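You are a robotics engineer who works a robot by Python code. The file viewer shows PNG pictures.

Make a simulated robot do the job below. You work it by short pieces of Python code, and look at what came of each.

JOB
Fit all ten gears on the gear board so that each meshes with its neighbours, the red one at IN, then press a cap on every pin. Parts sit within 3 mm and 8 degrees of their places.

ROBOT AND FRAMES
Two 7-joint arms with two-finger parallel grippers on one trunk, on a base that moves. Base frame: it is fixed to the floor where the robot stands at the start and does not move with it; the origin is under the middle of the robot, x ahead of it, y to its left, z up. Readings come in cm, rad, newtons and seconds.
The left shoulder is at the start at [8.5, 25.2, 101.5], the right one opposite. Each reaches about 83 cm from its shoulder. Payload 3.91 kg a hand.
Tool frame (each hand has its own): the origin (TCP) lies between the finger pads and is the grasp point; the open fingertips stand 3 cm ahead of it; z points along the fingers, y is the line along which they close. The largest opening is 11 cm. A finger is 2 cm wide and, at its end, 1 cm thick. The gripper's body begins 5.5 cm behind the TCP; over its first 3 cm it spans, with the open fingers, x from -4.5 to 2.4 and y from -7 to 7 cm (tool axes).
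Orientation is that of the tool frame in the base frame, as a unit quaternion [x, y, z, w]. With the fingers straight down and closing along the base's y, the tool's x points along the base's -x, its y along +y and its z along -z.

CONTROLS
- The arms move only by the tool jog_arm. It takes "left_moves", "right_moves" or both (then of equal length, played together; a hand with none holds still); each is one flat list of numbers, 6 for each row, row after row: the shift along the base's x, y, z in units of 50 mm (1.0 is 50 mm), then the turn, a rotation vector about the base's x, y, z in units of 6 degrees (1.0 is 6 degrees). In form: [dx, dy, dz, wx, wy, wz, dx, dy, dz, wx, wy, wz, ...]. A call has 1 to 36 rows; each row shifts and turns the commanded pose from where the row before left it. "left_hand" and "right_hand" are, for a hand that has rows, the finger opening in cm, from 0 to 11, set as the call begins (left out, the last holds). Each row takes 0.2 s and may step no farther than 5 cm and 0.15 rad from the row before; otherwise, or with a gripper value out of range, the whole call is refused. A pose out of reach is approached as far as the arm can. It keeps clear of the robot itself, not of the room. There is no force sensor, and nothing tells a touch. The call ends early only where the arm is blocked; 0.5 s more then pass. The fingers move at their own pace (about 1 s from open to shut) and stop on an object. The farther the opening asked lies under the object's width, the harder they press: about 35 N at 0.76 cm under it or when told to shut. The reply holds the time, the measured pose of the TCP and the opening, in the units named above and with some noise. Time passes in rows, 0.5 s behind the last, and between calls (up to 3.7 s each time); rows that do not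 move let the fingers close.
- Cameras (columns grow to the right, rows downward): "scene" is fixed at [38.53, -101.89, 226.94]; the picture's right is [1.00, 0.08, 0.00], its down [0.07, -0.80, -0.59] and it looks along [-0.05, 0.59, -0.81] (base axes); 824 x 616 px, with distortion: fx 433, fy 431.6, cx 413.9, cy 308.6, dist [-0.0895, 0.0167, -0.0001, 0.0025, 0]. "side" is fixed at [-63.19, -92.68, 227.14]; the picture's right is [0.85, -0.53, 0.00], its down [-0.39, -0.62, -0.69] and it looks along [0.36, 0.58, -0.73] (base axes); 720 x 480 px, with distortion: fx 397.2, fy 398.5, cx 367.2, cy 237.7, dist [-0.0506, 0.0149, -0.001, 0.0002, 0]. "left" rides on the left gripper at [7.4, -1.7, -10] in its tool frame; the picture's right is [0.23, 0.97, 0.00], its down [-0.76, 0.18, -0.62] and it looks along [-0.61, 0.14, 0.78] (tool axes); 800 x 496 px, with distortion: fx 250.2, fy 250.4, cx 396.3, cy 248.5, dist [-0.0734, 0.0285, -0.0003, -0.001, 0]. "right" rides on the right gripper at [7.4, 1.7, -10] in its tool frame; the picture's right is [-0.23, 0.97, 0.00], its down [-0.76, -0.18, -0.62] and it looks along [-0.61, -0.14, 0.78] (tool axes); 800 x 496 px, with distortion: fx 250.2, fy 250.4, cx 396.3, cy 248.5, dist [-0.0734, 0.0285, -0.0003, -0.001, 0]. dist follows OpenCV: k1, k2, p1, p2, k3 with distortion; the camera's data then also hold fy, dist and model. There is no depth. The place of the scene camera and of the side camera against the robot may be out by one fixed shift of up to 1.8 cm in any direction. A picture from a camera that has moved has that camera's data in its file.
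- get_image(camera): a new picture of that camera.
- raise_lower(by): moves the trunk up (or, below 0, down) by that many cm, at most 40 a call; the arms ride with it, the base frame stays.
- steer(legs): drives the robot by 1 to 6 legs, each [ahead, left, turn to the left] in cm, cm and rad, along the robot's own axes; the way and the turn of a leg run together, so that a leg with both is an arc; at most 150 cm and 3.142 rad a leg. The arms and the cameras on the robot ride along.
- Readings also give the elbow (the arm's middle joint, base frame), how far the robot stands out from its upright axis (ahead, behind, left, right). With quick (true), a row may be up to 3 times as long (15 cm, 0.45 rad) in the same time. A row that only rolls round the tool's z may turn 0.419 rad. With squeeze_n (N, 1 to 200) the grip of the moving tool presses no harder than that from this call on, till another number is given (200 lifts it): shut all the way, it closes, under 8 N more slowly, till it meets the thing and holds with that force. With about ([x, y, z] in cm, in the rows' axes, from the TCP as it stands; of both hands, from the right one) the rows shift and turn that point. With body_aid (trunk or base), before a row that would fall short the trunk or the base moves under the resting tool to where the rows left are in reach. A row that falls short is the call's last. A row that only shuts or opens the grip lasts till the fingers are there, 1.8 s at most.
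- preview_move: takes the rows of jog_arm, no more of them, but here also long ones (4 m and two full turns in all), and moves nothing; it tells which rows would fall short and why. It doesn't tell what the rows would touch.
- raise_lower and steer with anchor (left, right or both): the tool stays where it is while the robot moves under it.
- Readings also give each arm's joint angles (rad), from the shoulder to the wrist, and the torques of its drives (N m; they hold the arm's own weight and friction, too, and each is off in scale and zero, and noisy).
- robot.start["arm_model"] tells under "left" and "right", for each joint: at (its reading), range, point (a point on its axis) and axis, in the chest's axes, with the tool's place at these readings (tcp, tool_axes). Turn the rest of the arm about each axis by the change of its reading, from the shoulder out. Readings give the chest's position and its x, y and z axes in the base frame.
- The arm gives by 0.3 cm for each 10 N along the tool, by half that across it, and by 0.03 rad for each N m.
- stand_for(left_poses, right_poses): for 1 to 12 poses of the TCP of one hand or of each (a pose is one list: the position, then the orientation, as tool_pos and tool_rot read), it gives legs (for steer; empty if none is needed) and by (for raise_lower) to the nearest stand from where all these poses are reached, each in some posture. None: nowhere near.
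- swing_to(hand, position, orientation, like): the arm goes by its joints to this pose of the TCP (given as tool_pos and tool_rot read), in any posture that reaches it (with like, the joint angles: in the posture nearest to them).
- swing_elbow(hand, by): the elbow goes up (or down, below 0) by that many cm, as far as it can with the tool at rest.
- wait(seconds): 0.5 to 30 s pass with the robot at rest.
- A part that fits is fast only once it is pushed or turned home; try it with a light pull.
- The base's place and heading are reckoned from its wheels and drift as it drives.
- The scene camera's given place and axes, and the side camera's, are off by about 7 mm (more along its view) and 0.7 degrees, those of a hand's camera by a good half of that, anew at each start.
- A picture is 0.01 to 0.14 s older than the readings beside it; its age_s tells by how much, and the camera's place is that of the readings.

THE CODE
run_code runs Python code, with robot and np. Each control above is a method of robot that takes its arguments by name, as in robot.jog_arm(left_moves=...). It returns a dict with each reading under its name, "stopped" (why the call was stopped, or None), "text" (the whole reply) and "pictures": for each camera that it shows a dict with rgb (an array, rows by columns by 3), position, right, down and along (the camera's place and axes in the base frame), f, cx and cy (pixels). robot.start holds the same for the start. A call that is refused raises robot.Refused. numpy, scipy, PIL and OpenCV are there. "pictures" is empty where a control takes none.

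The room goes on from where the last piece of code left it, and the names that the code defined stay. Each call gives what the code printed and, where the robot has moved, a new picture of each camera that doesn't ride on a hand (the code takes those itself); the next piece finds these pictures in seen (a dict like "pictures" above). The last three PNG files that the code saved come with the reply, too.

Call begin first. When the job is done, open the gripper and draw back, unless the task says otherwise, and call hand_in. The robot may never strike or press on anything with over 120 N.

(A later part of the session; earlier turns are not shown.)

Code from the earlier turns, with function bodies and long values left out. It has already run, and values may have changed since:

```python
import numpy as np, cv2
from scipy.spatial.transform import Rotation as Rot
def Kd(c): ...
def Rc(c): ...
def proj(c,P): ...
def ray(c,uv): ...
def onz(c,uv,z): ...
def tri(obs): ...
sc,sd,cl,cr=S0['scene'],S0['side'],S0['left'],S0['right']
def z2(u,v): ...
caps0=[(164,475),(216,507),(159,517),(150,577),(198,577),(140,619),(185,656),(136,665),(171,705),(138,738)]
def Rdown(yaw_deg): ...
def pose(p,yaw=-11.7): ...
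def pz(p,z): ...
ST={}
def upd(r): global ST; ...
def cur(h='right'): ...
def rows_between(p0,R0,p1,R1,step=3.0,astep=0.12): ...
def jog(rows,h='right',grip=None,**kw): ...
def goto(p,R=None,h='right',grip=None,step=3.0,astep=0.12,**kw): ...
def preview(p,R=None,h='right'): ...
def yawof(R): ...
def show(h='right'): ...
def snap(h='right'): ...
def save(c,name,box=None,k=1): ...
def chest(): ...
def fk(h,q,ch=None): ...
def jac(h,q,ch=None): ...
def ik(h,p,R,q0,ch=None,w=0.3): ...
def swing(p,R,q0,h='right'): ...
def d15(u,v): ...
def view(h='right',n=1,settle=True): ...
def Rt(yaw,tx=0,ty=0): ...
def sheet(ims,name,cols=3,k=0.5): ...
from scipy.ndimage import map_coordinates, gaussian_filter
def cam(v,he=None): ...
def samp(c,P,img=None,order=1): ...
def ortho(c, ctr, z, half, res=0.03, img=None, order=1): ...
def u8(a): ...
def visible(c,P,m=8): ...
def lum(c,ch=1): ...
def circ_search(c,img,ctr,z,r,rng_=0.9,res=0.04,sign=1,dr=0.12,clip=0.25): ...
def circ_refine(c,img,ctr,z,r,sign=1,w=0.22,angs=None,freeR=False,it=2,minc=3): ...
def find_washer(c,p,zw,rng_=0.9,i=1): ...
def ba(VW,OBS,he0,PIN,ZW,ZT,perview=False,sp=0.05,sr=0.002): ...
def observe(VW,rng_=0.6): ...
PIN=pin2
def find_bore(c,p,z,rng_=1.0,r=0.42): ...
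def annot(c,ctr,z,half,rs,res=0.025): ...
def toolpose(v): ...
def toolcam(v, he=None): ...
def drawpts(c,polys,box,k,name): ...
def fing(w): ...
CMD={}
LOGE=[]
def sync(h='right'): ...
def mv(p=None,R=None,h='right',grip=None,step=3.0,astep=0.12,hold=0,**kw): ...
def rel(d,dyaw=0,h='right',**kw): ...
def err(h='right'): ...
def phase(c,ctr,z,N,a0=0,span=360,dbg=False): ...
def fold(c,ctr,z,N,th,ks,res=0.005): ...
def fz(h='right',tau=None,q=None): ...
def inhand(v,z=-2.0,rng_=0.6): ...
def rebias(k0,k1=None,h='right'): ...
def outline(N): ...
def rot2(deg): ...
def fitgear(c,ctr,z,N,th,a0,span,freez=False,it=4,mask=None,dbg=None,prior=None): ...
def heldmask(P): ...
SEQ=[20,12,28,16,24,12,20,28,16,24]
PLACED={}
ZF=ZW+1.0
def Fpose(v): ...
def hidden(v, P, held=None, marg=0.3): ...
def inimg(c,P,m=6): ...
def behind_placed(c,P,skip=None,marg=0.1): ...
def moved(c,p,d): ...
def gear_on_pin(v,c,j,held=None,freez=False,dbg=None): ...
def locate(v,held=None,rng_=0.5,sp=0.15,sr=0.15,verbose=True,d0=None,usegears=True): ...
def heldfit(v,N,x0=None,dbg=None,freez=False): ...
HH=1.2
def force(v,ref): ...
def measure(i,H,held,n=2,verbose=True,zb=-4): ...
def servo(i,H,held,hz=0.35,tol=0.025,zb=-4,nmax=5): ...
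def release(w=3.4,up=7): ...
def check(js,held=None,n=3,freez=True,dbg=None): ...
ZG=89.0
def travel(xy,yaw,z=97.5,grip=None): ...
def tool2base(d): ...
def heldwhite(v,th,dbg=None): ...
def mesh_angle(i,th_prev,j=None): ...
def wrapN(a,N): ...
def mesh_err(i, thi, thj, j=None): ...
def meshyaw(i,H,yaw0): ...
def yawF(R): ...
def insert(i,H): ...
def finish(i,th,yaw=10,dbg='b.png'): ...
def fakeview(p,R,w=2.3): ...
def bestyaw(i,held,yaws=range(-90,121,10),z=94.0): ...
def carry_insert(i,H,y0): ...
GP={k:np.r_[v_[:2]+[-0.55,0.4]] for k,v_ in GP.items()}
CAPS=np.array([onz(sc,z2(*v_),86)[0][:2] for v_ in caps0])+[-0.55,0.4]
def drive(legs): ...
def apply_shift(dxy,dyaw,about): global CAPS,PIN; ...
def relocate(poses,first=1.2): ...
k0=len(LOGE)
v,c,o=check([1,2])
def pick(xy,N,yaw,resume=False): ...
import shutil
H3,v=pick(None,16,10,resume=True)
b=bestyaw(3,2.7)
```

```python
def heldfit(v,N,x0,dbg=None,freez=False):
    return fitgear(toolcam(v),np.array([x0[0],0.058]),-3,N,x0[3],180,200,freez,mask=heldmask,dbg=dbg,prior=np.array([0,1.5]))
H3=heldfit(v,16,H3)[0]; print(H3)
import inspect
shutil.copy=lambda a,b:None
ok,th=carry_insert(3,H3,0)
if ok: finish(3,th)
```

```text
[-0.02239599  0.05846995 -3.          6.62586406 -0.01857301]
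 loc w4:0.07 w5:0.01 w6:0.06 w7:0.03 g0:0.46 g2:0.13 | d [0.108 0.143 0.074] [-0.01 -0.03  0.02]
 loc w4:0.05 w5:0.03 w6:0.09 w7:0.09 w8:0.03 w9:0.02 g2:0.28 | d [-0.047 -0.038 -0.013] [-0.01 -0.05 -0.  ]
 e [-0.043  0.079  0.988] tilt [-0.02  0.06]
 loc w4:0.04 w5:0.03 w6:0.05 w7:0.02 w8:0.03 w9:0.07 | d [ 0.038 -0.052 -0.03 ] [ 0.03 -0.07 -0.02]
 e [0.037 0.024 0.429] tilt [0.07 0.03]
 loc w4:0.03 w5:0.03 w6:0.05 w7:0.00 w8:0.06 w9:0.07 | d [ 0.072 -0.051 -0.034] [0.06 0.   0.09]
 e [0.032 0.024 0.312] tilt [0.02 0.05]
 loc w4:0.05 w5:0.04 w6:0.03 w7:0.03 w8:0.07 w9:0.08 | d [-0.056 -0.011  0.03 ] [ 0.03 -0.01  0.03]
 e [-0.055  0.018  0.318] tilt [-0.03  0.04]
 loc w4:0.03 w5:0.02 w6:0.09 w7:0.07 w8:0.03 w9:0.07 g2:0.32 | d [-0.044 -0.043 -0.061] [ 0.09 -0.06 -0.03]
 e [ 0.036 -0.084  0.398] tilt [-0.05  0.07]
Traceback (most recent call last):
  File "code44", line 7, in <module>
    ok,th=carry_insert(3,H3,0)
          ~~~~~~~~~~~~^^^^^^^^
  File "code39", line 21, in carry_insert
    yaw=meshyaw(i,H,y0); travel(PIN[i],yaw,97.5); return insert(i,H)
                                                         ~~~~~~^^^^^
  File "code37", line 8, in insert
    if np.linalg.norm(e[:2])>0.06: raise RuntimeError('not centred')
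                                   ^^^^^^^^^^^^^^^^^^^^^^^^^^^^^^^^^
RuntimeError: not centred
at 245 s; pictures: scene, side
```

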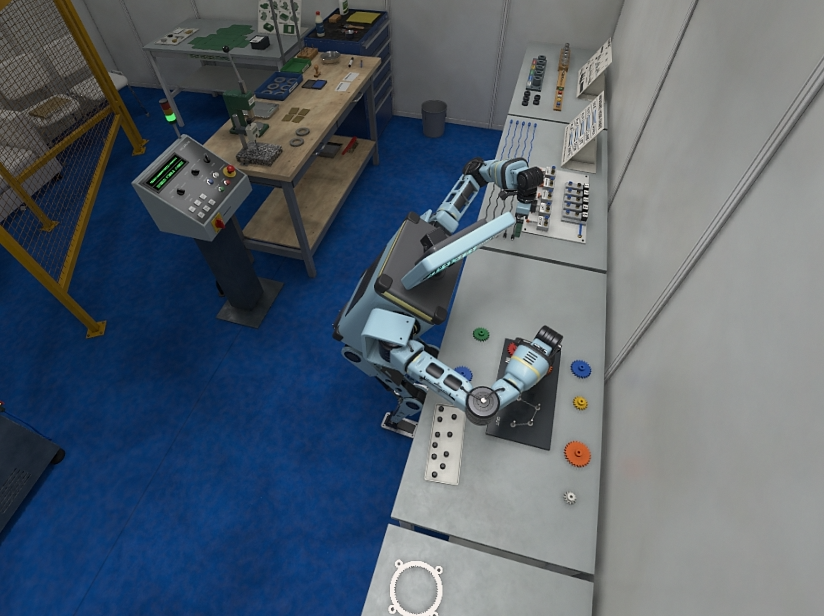

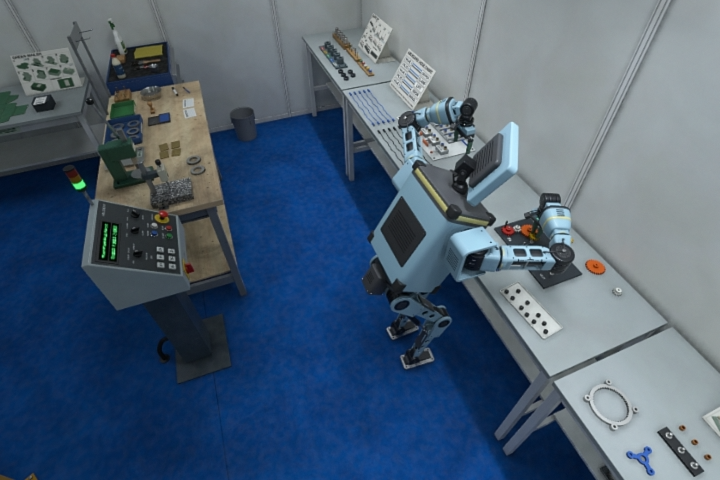

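```python
def servo(i,H,held,hz=0.25,tol=0.055,zb=-4,meas=None):
    meas=meas or (lambda: measure(i,H,held,zb=zb,verbose=False))
    for rep in range(3):
        v,c,p,R,e,k=meas(); z0=CMD['right'][0][2]-e[2]
        if e[2]<hz+1.0:
            p0=CMD['right'][0]; mv([p0[0],p0[1],z0+hz+1.2]); e=e*[0,0,1]
        for n_,h_ in enumerate([hz+0.85,hz+0.55,hz+0.27,hz]):
            p0=CMD['right'][0]; g=0.5 if n_ else (1.0 if np.linalg.norm(e[:2])>0.15 else 0.5)
            mv([p0[0]-g*e[0],p0[1]-g*e[1],z0+h_],step=1.5); v,c,p,R,e,k=meas(); z0=0.5*z0+0.5*(CMD['right'][0][2]-e[2])
            print(' e',k,e.round(3),'tilt',np.degrees(R[:2,2]).round(2))
        if np.linalg.norm(e[:2])<tol: break
    return v,c,p,R,e
def insert(i,H):
    N=SEQ[i]; held=0.15*N+0.3
    v,c,p,R,e,k=measure(i,H,held)
    rel([-e[0],-e[1],1.6-e[2]],wrapN(mesh_angle(i,PLACED[i-1])-H[3]-yawF(R),N),step=1.5)
    v,c,p,R,e=servo(i,H,held); ref=v
    if np.linalg.norm(e[:2])>0.08: raise RuntimeError('not centred')
    g=gear_on_pin(v,c,i-1,held)
    print(' neighbour now',None if g is None else (g[0][3].round(2),round(g[1],3),g[2],g[4]),'stored',round(PLACED[i-1],2),'mesh err mm %.2f'%mesh_err(i,H[3]+yawF(R),PLACED[i-1]))
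    z0=CMD['right'][0][2]-e[2]; seated=False
    for ez in [-0.1,-0.3,-0.6,-1.2,-1.85,-2.1,-2.35,-2.8,-2.97,-3.07,-3.15,-3.23,-3.3]:
        p0=CMD['right'][0]; mv([p0[0],p0[1],z0+ez],step=0.5); v,c,p,R,e,k=measure(i,H,held,n=1,verbose=False); F=force(v,ref)
        print('  ',ez,k,e.round(3),F.round(1))
        if F[2]>3.5:
            seated=e[2]<-2.85; break
    save(v,'a.png',(200,60,560,320),3.3)
    print('seated' if seated else 'NOT SEATED'); return seated,H[3]+yawF(R)
ok,th=insert(3,H3)
if ok: finish(3,th)
```

```text
loc w4:0.03 w5:0.03 w6:0.08 w7:0.03 w8:0.02 w9:0.08 g2:0.28 | d [-0.043 -0.047 -0.064] [ 0.08 -0.05 -0.04]
 e 7 [-0.06   0.029  1.081] tilt [-0.04  0.04]
 e 7 [-0.044  0.039  0.818] tilt [0.06 0.03]
 e 7 [-0.048  0.041  0.5  ] tilt [-0.01  0.06]
 e 7 [ 0.024 -0.061  0.266] tilt [0.03 0.09]
 e 7 [ 0.016 -0.052  1.098] tilt [-0.07  0.06]
 e 7 [0.018 0.047 0.784] tilt [0.05 0.07]
 e 7 [-0.073 -0.009  0.532] tilt [0.02 0.05]
 e 7 [0.029 0.001 0.218] tilt [0.04 0.07]
 neighbour now (np.float64(2.75), np.float64(0.006), np.int64(92), np.float64(111.96428571428572)) stored 2.8 mesh err mm -0.16
   -0.1 6 [ 0.03  -0.    -0.125] [-0.1  0.   0.1]
   -0.3 6 [ 0.024 -0.    -0.298] [-0.3 -0.   0. ]
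   -0.6 6 [ 0.025  0.006 -0.597] [-0.   0.1 -0.2]
   -1.2 6 [ 0.023  0.007 -1.149] [-0.  -0.1  0.1]
   -1.85 6 [ 0.018  0.006 -1.823] [ 0.1 -0.1 -0.1]
   -2.1 6 [ 0.019  0.001 -2.036] [ 0.1 -0.1  0.1]
   -2.35 6 [ 0.017  0.002 -2.295] [ 0.1 -0.2 -0.1]
   -2.8 6 [ 0.02   0.003 -2.71 ] [ 0.2 -0.1  0. ]
   -2.97 6 [ 0.022 -0.003 -2.922] [ 0.2 -0.2  0.1]
   -3.07 6 [ 0.021  0.006 -2.977] [ 0.2 -0.2  1.5]
   -3.15 6 [ 0.02   0.006 -2.977] [ 0.3 -0.3  3.1]
   -3.23 6 [ 0.02   0.007 -2.973] [ 0.  -0.5  5.2]
seated
 loc w7:0.06 w8:0.03 g1:0.25 g2:0.25 g3:0.40 | d [-0.02   0.002  0.016] [-0.07 -0.01 -0.05]
 gear 2 dxy [0.019 0.002] th 2.86 dz 0.14 res 0.013 n 136 F 0.55 arc 159
 gear 3 dxy [ 0.017 -0.021] th -1.93 dz 0.12 res 0.009 n 142 F 0.51 arc 305
 expected 19.41
 mesh err mm 0.37
at 272 s; pictures: scene, side, a.png, b.png
```

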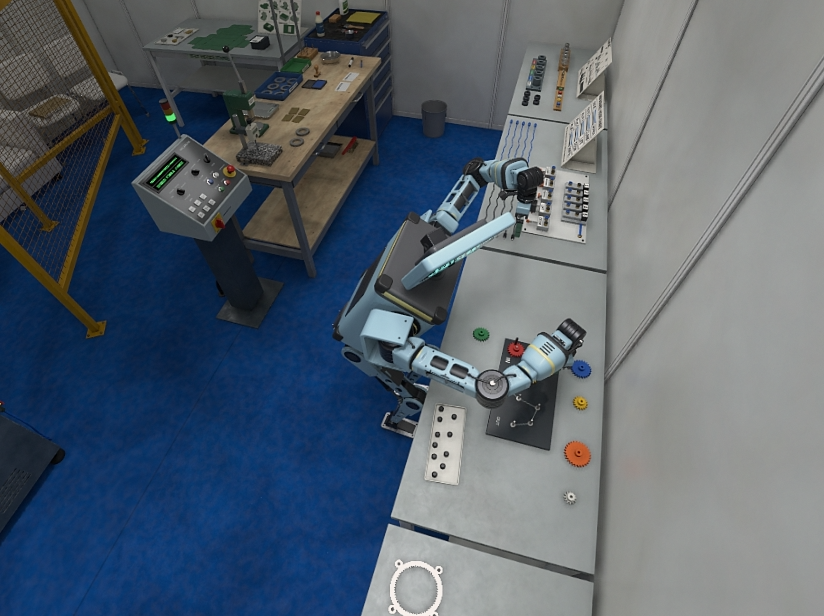

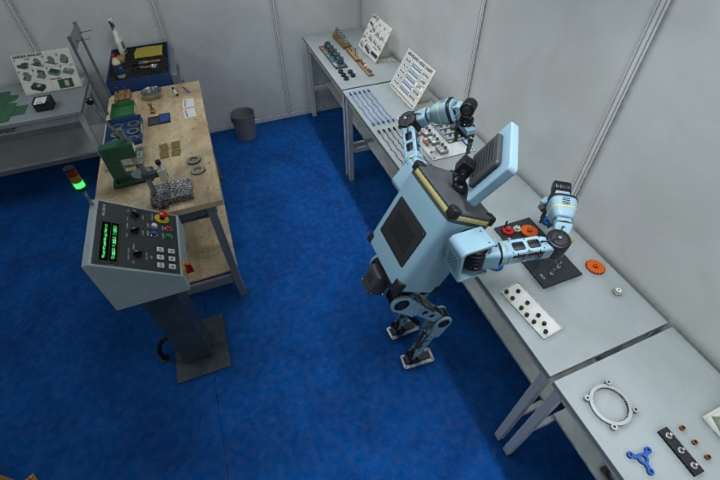

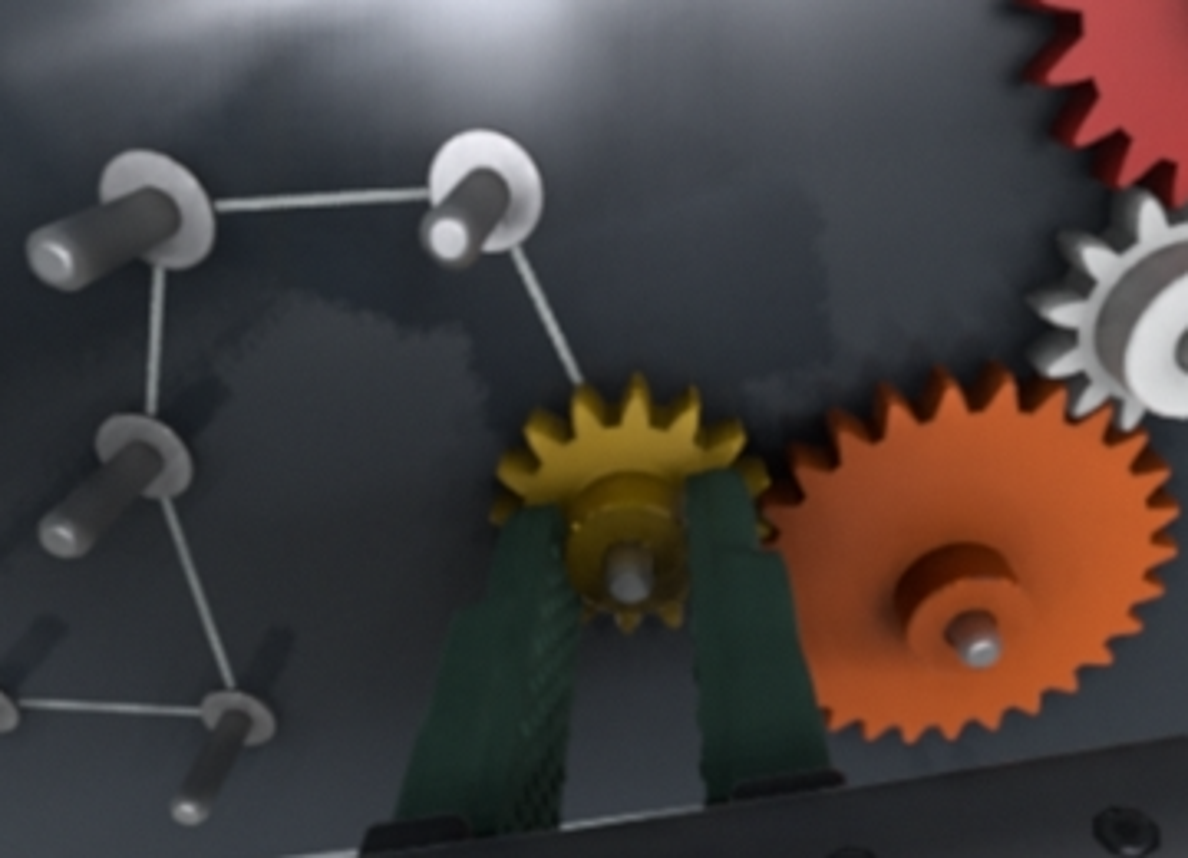

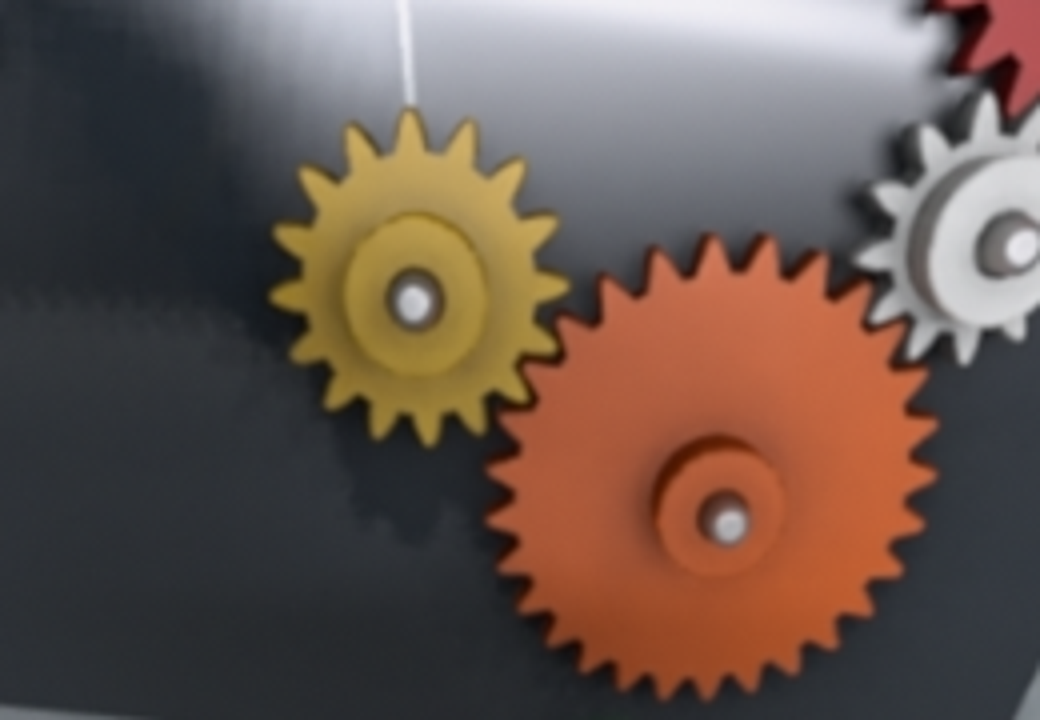

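```python
def canreach(xy,yaw,zs=(97.5,88.5)):
    p0,R0=CMD['right']; rows=[]
    for z in zs:
        p1=np.array([xy[0],xy[1],z]); rows+=rows_between(p0,R0,p1,Rdown(yaw),4.9,0.149); p0,R0=p1,Rdown(yaw)
    return robot.preview_move(right_moves=[float(x) for row in rows for x in row])['text']
t=canreach(GP['blue1'],10); print(t)
if 'every row' in t:
    H4,v=pick(GP['blue1'],24,10); show()
    b=bestyaw(4,3.9); print(b[:4])
```

```text
right hand would fall short: row 7, 8, 9 (row 7: joint 4 at its end (1 is at the shoulder); short by 0.8 cm and 0.0 rad; the last pose is in reach with the trunk moved by 5.0 cm; with body_aid the robot looks for a place from which the rows are in reach)
at 272 s; pictures: scene, side
```

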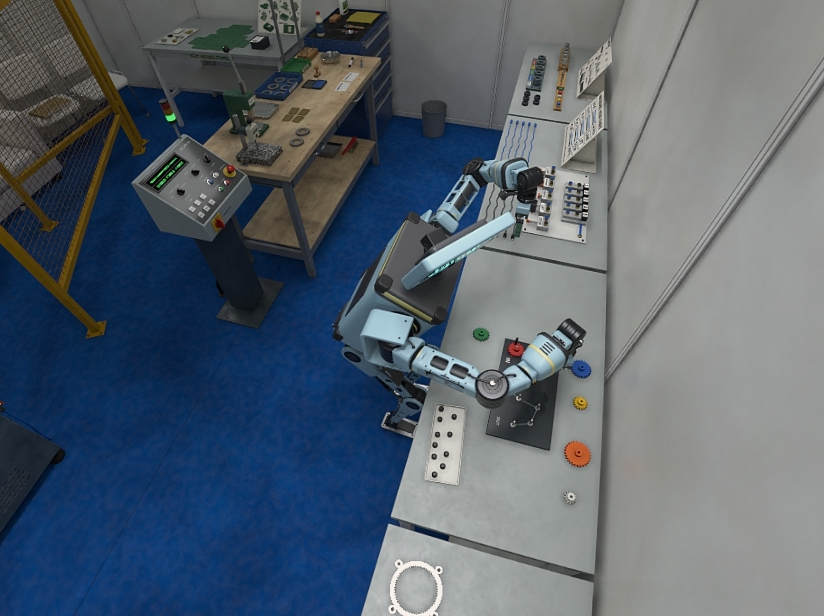

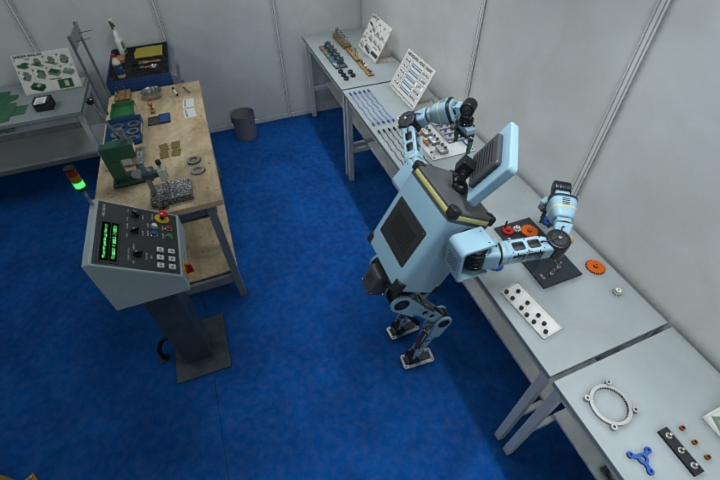

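```python
t0=ST['time']; drive([[5,0,0]]); print(ST['time']-t0)
t0=ST['time']; drive([[3.5,0,0]]); print(ST['time']-t0)
k0=len(LOGE)
v=relocate([([74,-29],-12),([76,-25],-12),([72,-27],20),([73,-35],-12),([77,-27],10)]); rebias(k0)
v,c,o=check([2,3]); print(PLACED); PLACED.update(o)
for k in ['blue2','wh2','green','or1','yel2']: print(k,canreach(GP[k],-12))
```

```text
base [27.98  -5.93  -0.203]
cmd err [ 1.067 -0.081 -0.01   0.104  0.124 -0.129]
1.8000000000000114
base [32.04  -6.3   -0.191]
cmd err [-0.986 -1.001 -0.04   0.    -0.    -0.688]
1.8999999999999773
 loc w4:0.10 w5:0.15 w6:0.16 w7:0.05 w8:0.04 w9:0.06 g2:0.11 g3:0.24 | d [-0.083  0.075 -0.026] [-0.22 -0.08  0.06]
 first [ 0.08 -0.07] -0.06
 loc w4:0.08 w5:0.05 w6:0.10 w7:0.04 g0:0.60 g1:0.17 g2:0.17 g3:0.18 | d [ 0.023  0.044 -0.045] [-0.24  0.2  -0.06]
 loc w4:0.01 w5:0.06 w6:0.09 w7:0.02 w8:0.09 w9:0.09 g0:0.29 g2:0.22 g3:0.28 | d [-0.084 -0.114 -0.134] [-0.06 -0.05 -0.02]
 loc w4:0.06 w5:0.12 w6:0.05 w7:0.11 w8:0.08 w9:0.02 g2:0.30 g3:0.21 | d [-0.015 -0.049 -0.053] [-0.12 -0.18 -0.15]
 loc w4:0.03 w6:0.08 w7:0.08 w8:0.08 w9:0.01 g2:0.26 g3:0.30 | d [ 0.069 -0.076 -0.054] [ 0.02 -0.    0.05]
 then [-0.    0.05  0.04]
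rebias [ 0.06  -0.018  0.062 -0.151  0.045 -0.003]
 loc w4:0.03 w6:0.06 w7:0.04 w8:0.02 w9:0.01 g2:0.28 g3:0.40 | d [ 0.069 -0.043 -0.073] [-0.02  0.02  0.05]
 gear 2 dxy [ 0.024 -0.005] th 2.73 dz 0.17 res 0.013 n 115 F 0.55 arc 133
 gear 3 dxy [ 0.022 -0.02 ] th -1.95 dz 0.17 res 0.007 n 142 F 0.53 arc 305
{0: np.float64(6.860727188903411), 1: np.float64(6.864915434803275), 2: np.float64(2.83786977081718), 3: np.float64(-1.9472872093578986)}
blue2 every row is in reach
wh2 every row is in reach
green right hand would fall short: row 6 (row 6: the arm would meet the robot's body; short by 2.8 cm and 0.035 rad; another posture of the arm reaches the last pose; with body_aid the robot looks for a place from which the rows are in reach)
or1 every row is in reach
yel2 every row is in reach
at 286 s; pictures: scene, side
```

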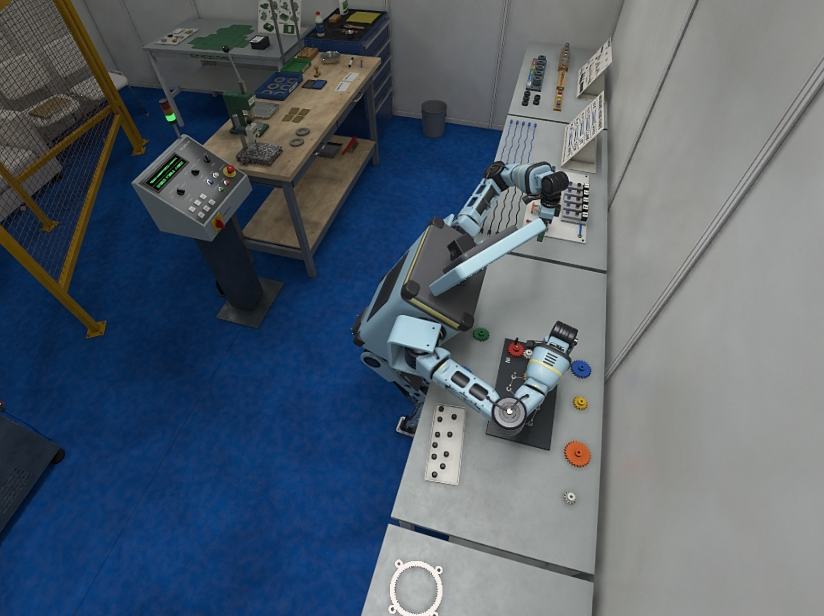

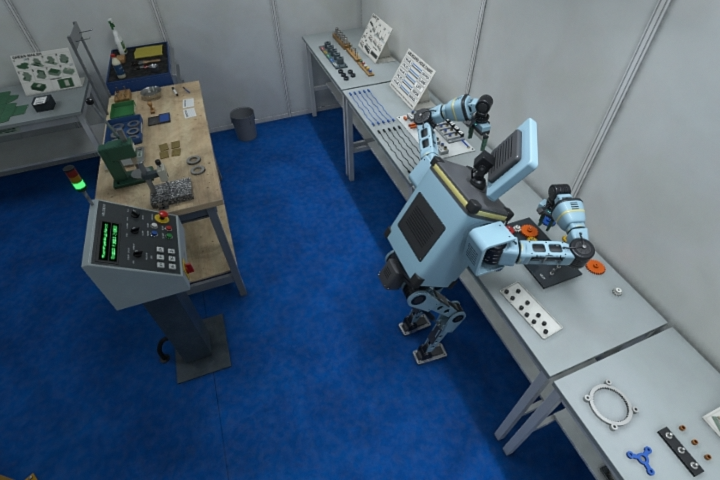

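```python
print(onz(sc,[(606,375),(604,330),(600,450)],85).round(1), GP['blue2'])
H4,v=pick(GP['blue2'],24,-12); show()
b=bestyaw(4,3.9); print(b[:4])
```

```text
[[103.3 -23.   85. ]
 [105.9  -2.7  85. ]
 [ 96.6 -51.7  85. ]] [ 93.34475314 -20.9271631 ]
 bore [-0.509  0.486] 0.43 0.94 1.0
 bore [0.084 0.115] fit [ 0.061  0.108 -5.    -1.19  -0.014] 0.013 dz 0.08
 bore [-0.036  0.094] fit [-0.036  0.079 -5.    -1.142 -0.018] 0.011 dz 0.07
  z 89.15 [-0.  -0.   0.2];  z 89.03 [ 0.1 -0.   0.1];  z 88.93 [0.3 0.  2.4];
 width 2.25
 held [-0.046  0.057 -3.    -1.209 -0.022] 0.006 127 free z [-0.044  0.057 -3.002 -1.205 -0.022] bore [-0.014  0.07 ] w 2.25
right [ 93.07 -20.42  92.02] yaw -11.82 tilt [0.13 0.1 ] w 2.25 q [2.032, 0.016, -1.463, 0.874, 1.464, -1.621, 0.864]
[(np.float64(4.81), 10, ['g0', 'g1', 'w5', 'w6', 'w7', 'w8', 'w9']), (np.float64(4.41), 20, ['g0', 'w5', 'w6', 'w7', 'w8', 'w9']), (np.float64(4.01), 30, ['w5', 'w6', 'w7', 'w8', 'w9']), (np.float64(3.68), 0, ['g0', 'g1', 'w6', 'w7', 'w8', 'w9'])]
at 298 s; pictures: scene, side, a.png
```

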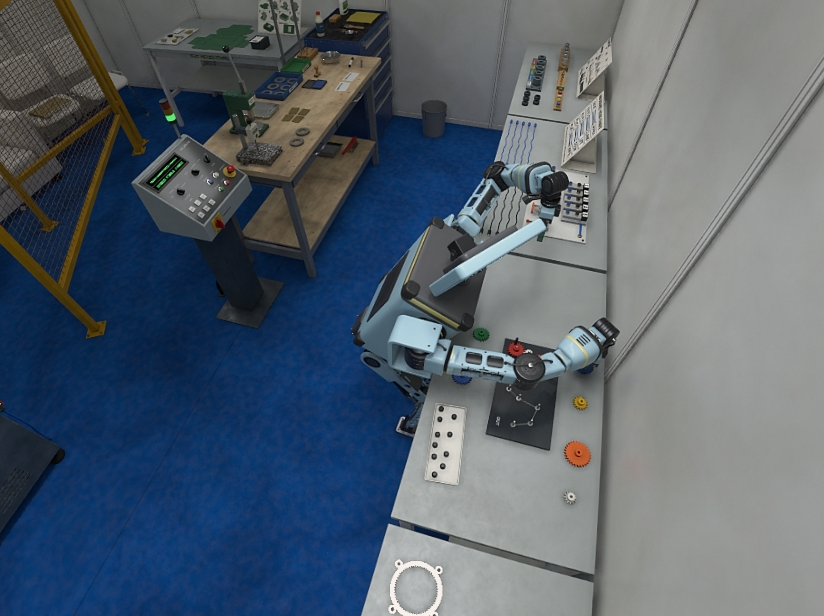

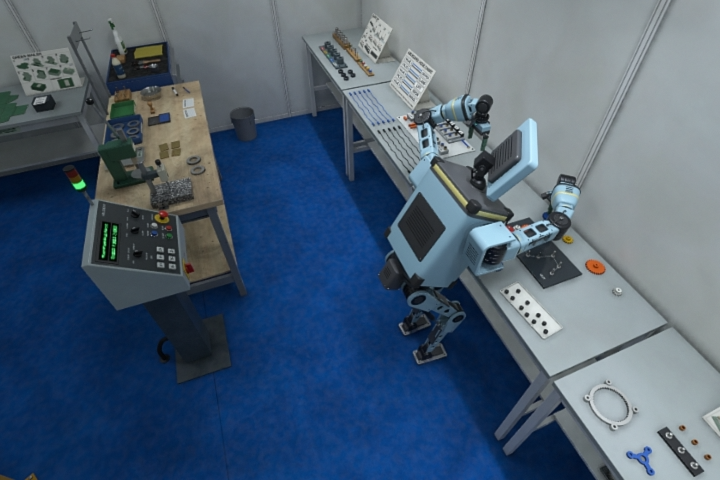

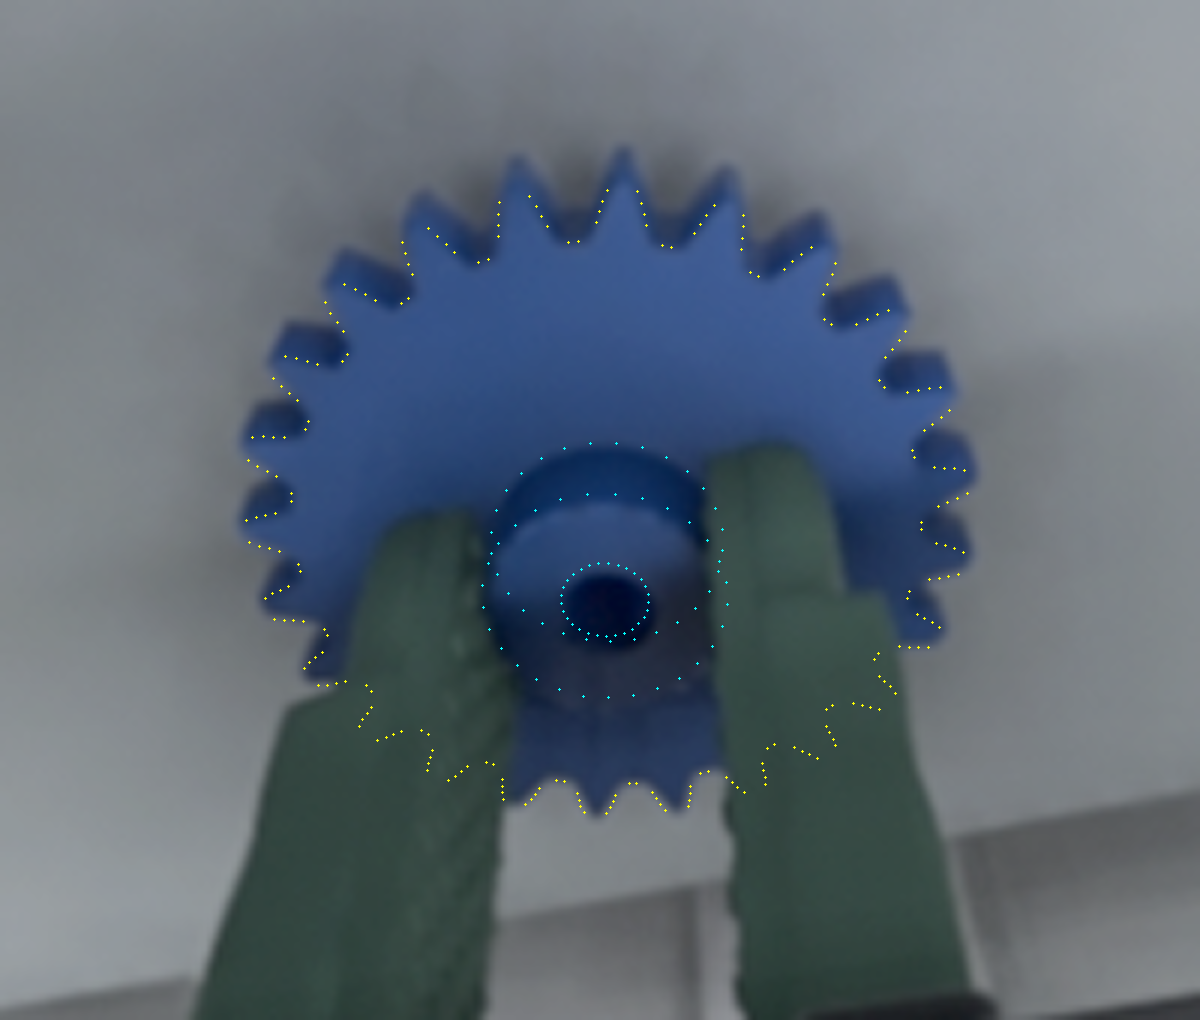

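```python
ok,th=carry_insert(4,H4,18)
if ok: finish(4,th)
```

```text
loc w5:0.06 w6:0.10 w7:0.08 w8:0.03 w9:0.02 g0:0.14 | d [0.071 0.025 0.076] [-0.02 -0.05 -0.05]
 e 6 [ 0.039 -0.012  1.053] tilt [0.04 0.11]
 e 6 [ 0.05  -0.018  0.761] tilt [0.02 0.11]
 e 6 [-0.058 -0.028  0.539] tilt [-0.05  0.11]
 e 6 [0.047 0.036 0.247] tilt [-0.03  0.16]
 e 6 [0.022 0.008 1.144] tilt [-0.02  0.11]
 e 6 [0.022 0.005 0.812] tilt [-0.02  0.12]
 e 6 [0.034 0.004 0.532] tilt [0.05 0.12]
 e 6 [-0.023  0.003  0.259] tilt [0.  0.1]
 neighbour now None stored -1.95 mesh err mm -0.02
   -0.1 6 [-0.037  0.098 -0.104] [-0.   0.1  0.1]
   -0.3 6 [-0.019  0.032 -0.268] [ 0.8 -1.5  2.1]
   -0.6 6 [-0.026  0.007 -0.584] [ 2.2 -0.6  1.3]
   -1.2 6 [-0.015  0.013 -1.199] [ 1.  -2.   0.8]
   -1.85 6 [-0.007  0.018 -1.865] [ 0.9 -2.4  0.9]
   -2.1 6 [-0.009  0.016 -2.107] [ 0.4 -0.3 -0.4]
   -2.35 6 [-0.007  0.015 -2.322] [ 0.3 -0.1 -0.1]
   -2.8 6 [-0.007  0.011 -2.745] [ 0.5 -0.1 -0.4]
   -2.97 6 [-0.002  0.003 -2.967] [ 0.5 -0.1 -0.3]
   -3.07 6 [ 0.006  0.006 -3.019] [ 0.7 -0.1  2. ]
   -3.15 6 [ 0.006  0.006 -3.017] [ 0.5 -0.2  3.5]
   -3.23 6 [ 0.007  0.006 -3.02 ] [ 0.4 -0.4  5.9]
seated
 loc w5:0.12 w6:0.12 w7:0.01 w8:0.02 w9:0.00 g0:0.37 g3:0.35 g4:0.17 | d [-0.09   0.058  0.017] [-0.06  0.   -0.02]
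 gear 3 dxy [ 0.027 -0.011] th -1.87 dz 0.20 res 0.005 n 77 F 0.53 arc 157
 gear 4 dxy [0.004 0.011] th -7.72 dz 0.02 res 0.016 n 221 F 0.20 arc 323
 expected 7.00
 mesh err mm 0.19
at 330 s; pictures: scene, side, a.png, b.png
```

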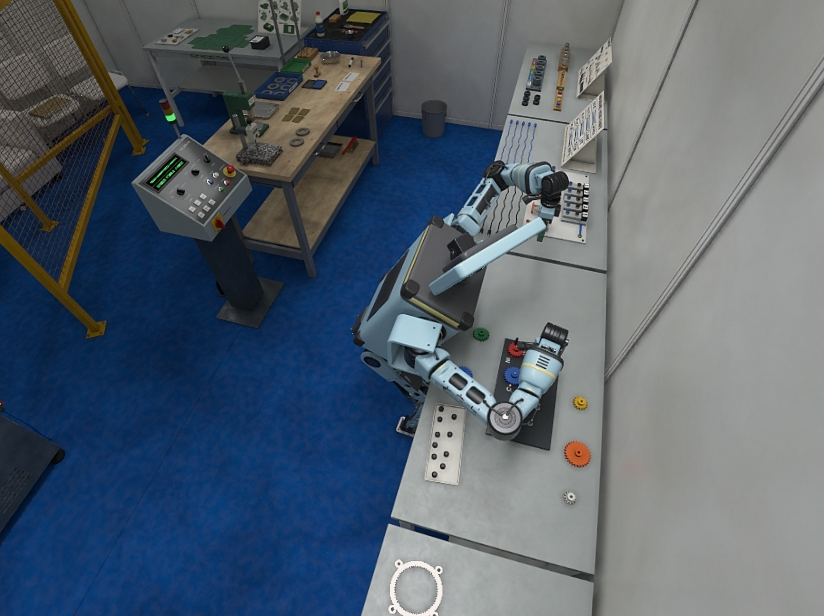

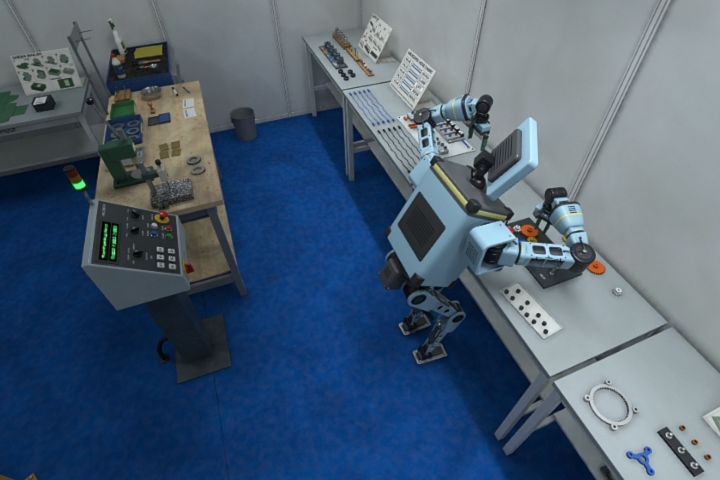

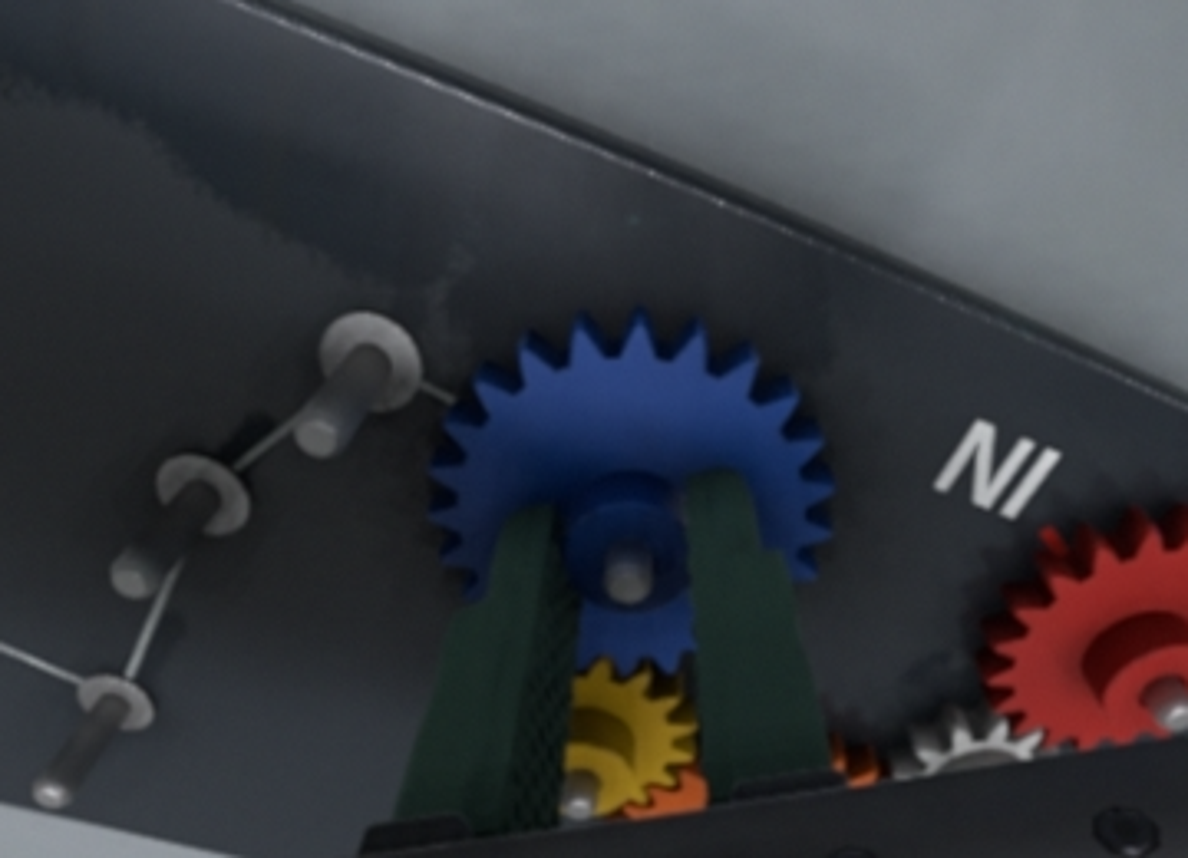

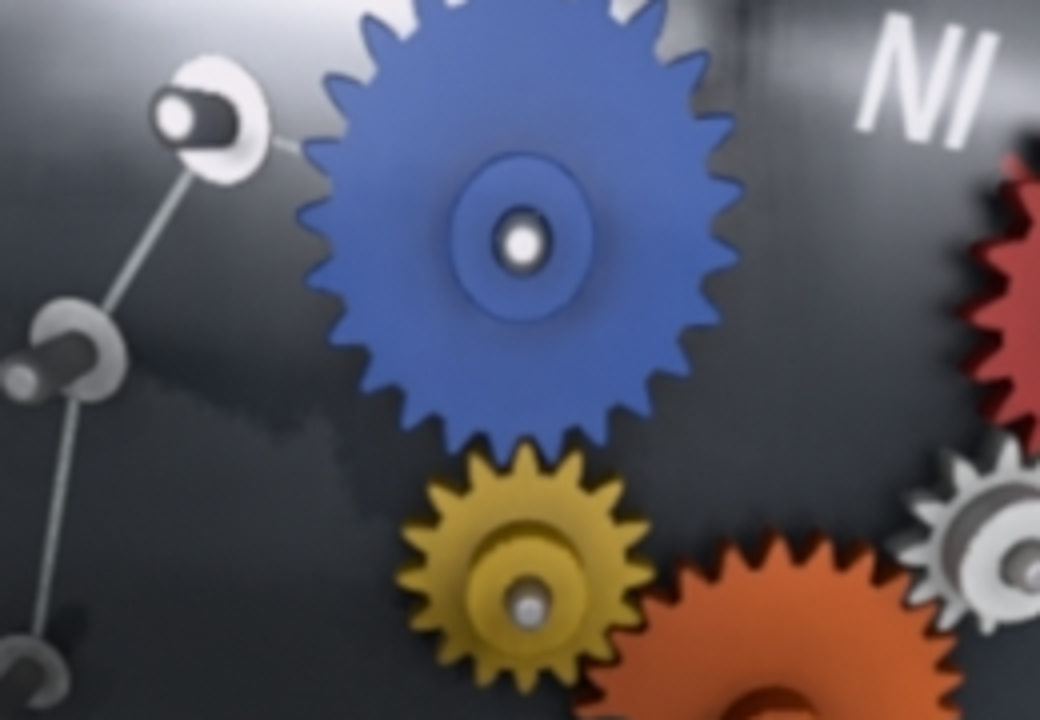

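```python
def gear_on_pin(v,c,j,held=None,freez=False,dbg=None):
    N=SEQ[j]; q=PIN[j]; a0=np.degrees(np.arctan2(*(c['position'][:2]-q)[::-1]))
    def mask(P):
        ok=inimg(c,P)&~hidden(v,P,held,0.25)&~behind_placed(c,P+[0,0,0.02],marg=0.15)
        for k in (j-1,j+1):
            if k in PLACED: ok&=np.linalg.norm(P[:,:2]-PIN[k],axis=1)>0.15*SEQ[k]+0.4
        return ok
    A=np.arange(0,360,360/N/24); d=np.stack([np.cos(np.radians(A)),np.sin(np.radians(A))],1); rp=0.15*N
    ok=mask(np.c_[q+rp*d,np.full(len(A),ZF)])
    steep=np.linalg.norm(c['position'][:2]-q)/(c['position'][2]-ZF)
    span=360 if steep<0.35 else 220
    ok&=np.abs((A-a0+180)%360-180)<span/2
    if ok.sum()<24*2.5: return None
    X=np.mean([samp(c,np.c_[q+(rp+t)*d,np.full(len(A),ZF)]) for t in (-0.15,-0.08,0)],0); S=X.max(1)-(0 if N==12 else 0.9*X.min(1))
    S=S-gaussian_filter(S,16,mode='wrap'); sdv=np.sqrt(gaussian_filter(S**2,16,mode='wrap')); S=S/(sdv+0.3*sdv[ok].mean())
    F=(S*np.exp(1j*N*np.radians(A)))[ok].mean(); th=np.degrees(np.angle(F))/N
    x,res,n=fitgear(c,q,ZF,N,th,a0,span,freez,mask=mask,prior=0.05,dbg=dbg)
    return x,res,n,abs(F),ok.mean()*360
v,c,o=check([0,3,4]); print(PLACED)
H5,v=pick(GP['wh2'],12,-12); show()
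b=bestyaw(5,2.1); print(b[:5])
```

```text
loc w5:0.10 w6:0.10 w7:0.02 w8:0.02 w9:0.01 g0:0.41 g3:0.30 g4:0.14 | d [-0.092  0.06   0.012] [-0.05  0.03 -0.  ]
 gear 0 dxy [-0.015  0.019] th 6.97 dz 0.14 res 0.009 n 105 F 0.53 arc 180
 gear 3 dxy [ 0.023 -0.01 ] th -1.82 dz 0.21 res 0.005 n 77 F 0.53 arc 157
 gear 4 dxy [0.002 0.01 ] th 7.25 dz 0.02 res 0.016 n 221 F 0.53 arc 323
{0: np.float64(6.860727188903411), 1: np.float64(6.864915434803275), 2: np.float64(2.7335443914809527), 3: np.float64(-1.8743383841811194), 4: np.float64(-7.7249118192854365)}
 bore [0.007 0.022] 0.43 1.0 1.0
 bore [0.013 0.02 ] fit [-0.011  0.035 -5.     9.179 -0.007] 0.009 dz 0.03
  z 89.15 [-0.1 -0.2  0.2];  z 89.03 [-0.1 -0.   0.3];  z 88.93 [-0.2 -0.2  0.3];  z 88.84 [-0.1 -0.5  2.7];
 width 2.23
 held ((array([ 0.01202228,  0.06302168, -3.        ,  8.8103132 , -0.00123118]), np.float64(0.0018712739714537158), np.int64(29)), (np.float64(8.599568453356865), np.float64(0.9745100660725299)), array([0.01264604, 0.06304494]))
right [ 83.98 -67.45  91.88] yaw -11.82 tilt [-0.1   0.13] w 2.23 q [2.002, 0.798, -1.358, 0.824, 1.424, -1.644, 0.024]
[(np.float64(3.43), 60, ['w6', 'w7', 'w8', 'w9']), (np.float64(3.43), 50, ['w6', 'w7', 'w8', 'w9']), (np.float64(3.43), 40, ['w6', 'w7', 'w8', 'w9']), (np.float64(2.68), 80, ['w6', 'w7', 'w8']), (np.float64(2.68), 70, ['w6', 'w7', 'w8'])]
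at 344 s; pictures: scene, side, a.png
```

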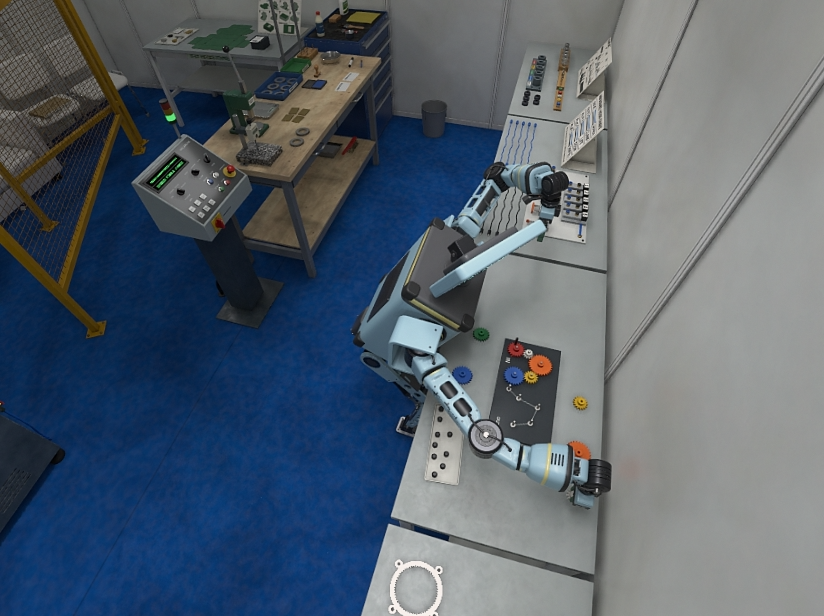

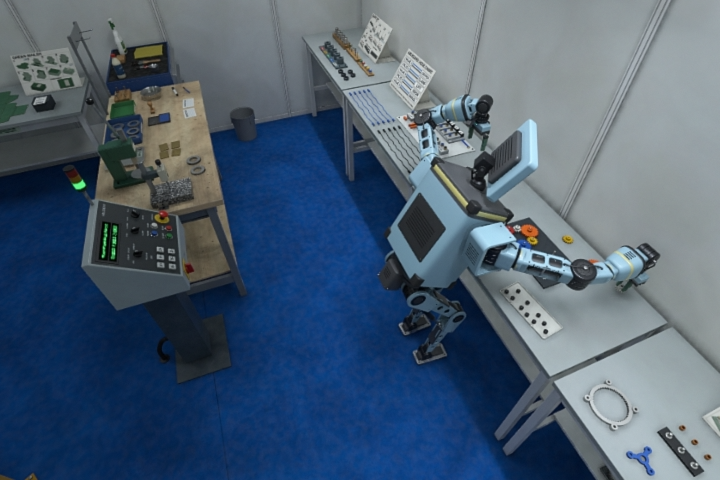

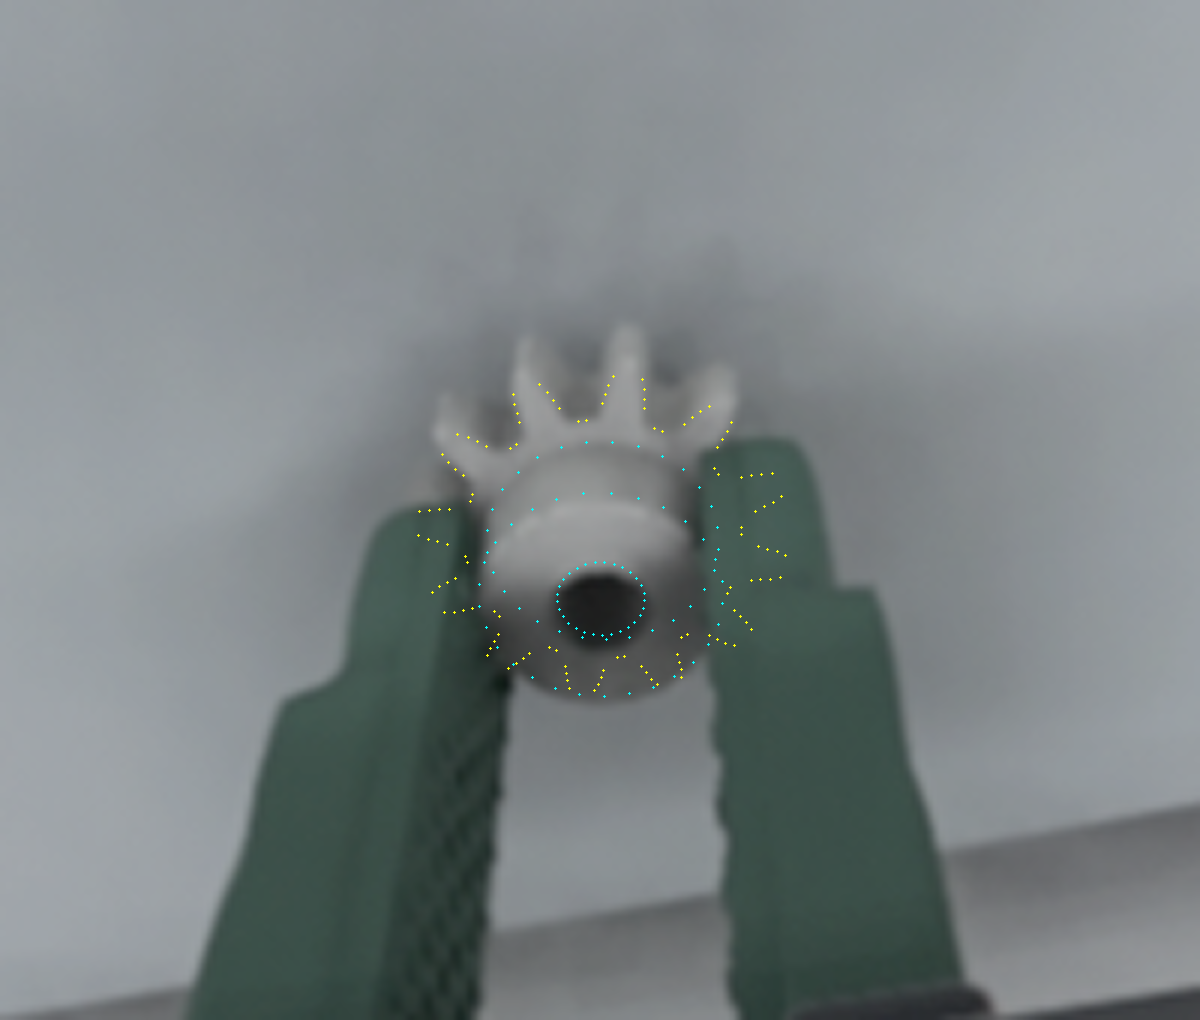

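```python
H5[0]=0.0
ok,th=carry_insert(5,H5,48)
if ok: finish(5,th)
for y in (-12,20,50,80): print(y,canreach(GP['green'],y))
```

```text
loc w6:0.06 w7:0.02 w8:0.11 w9:0.06 g4:0.26 | d [ 0.05  -0.002  0.004] [-0.05 -0.02 -0.08]
 e 5 [ 0.017 -0.011  1.114] tilt [0.15 0.21]
 e 5 [ 0.012 -0.023  0.813] tilt [0.18 0.14]
 e 5 [ 0.015 -0.014  0.508] tilt [0.23 0.18]
 e 5 [ 0.018 -0.022  0.292] tilt [0.2  0.16]
 neighbour now (np.float64(7.12), np.float64(0.005), np.int64(80), np.float64(124.375)) stored -7.72 mesh err mm -0.07
   -0.1 5 [ 0.023 -0.02  -0.121] [ 0.1  0.1 -0. ]
   -0.3 5 [ 0.025 -0.01  -0.308] [0.1 0.4 0.4]
   -0.6 5 [ 0.012 -0.012 -0.641] [ 0.1 -0.   0. ]
   -1.2 5 [ 0.017 -0.007 -1.234] [ 0.2  0.  -0.2]
   -1.85 5 [ 0.006 -0.005 -1.906] [ 0.3 -0.1 -0.2]
   -2.1 5 [ 0.009 -0.008 -2.153] [ 0.4 -0.1 -0.4]
   -2.35 5 [ 0.012 -0.009 -2.368] [ 0.4 -0.1 -0.4]
   -2.8 5 [-0.004  0.008 -2.823] [ 0.5 -0.2 -0.4]
   -2.97 5 [ 0.004  0.005 -2.985] [ 0.5 -0.2 -0.4]
   -3.07 5 [ 0.007  0.011 -3.033] [ 0.7 -0.3  1.6]
   -3.15 5 [-0.002  0.004 -3.026] [ 0.3 -0.5  5.6]
seated
 loc w6:0.01 w7:0.01 w8:0.02 w9:0.01 g0:0.14 g3:0.43 g4:0.25 g5:0.18 | d [-0.054 -0.014 -0.086] [-0.04 -0.01  0.01]
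 gear 4 dxy [0.014 0.014] th 7.17 dz 0.09 res 0.012 n 203 F 0.54 arc 290
 gear 5 dxy [-0.008 -0.009] th -2.66 dz -0.01 res 0.004 n 88 F 0.51 arc 293
 expected 27.24
 mesh err mm -0.09
-12 right hand would fall short: row 6 (row 6: the arm would meet the robot's body; short by 3.2 cm and 0.052 rad; another posture of the arm reaches the last pose; with body_aid the robot looks for a place from which the rows are in reach)
20 right hand would fall short: row 6 (row 6: the arm would meet the robot's body; short by 2.9 cm and 0.017 rad; another posture of the arm reaches the last pose; with body_aid the robot looks for a place from which the rows are in reach)
50 right hand would fall short: row 6 (row 6: the arm would meet the robot's body; short by 0.6 cm and 0.017 rad; another posture of the arm reaches the last pose; with body_aid the robot looks for a place from which the rows are in reach)
80 right hand would fall short: row 9 (row 9: the arm would meet the robot's body; short by 0.6 cm and 0.035 rad; another posture of the arm reaches the last pose; with body_aid the robot looks for a place from which the rows are in reach)
at 370 s; pictures: scene, side, a.png, b.png
```

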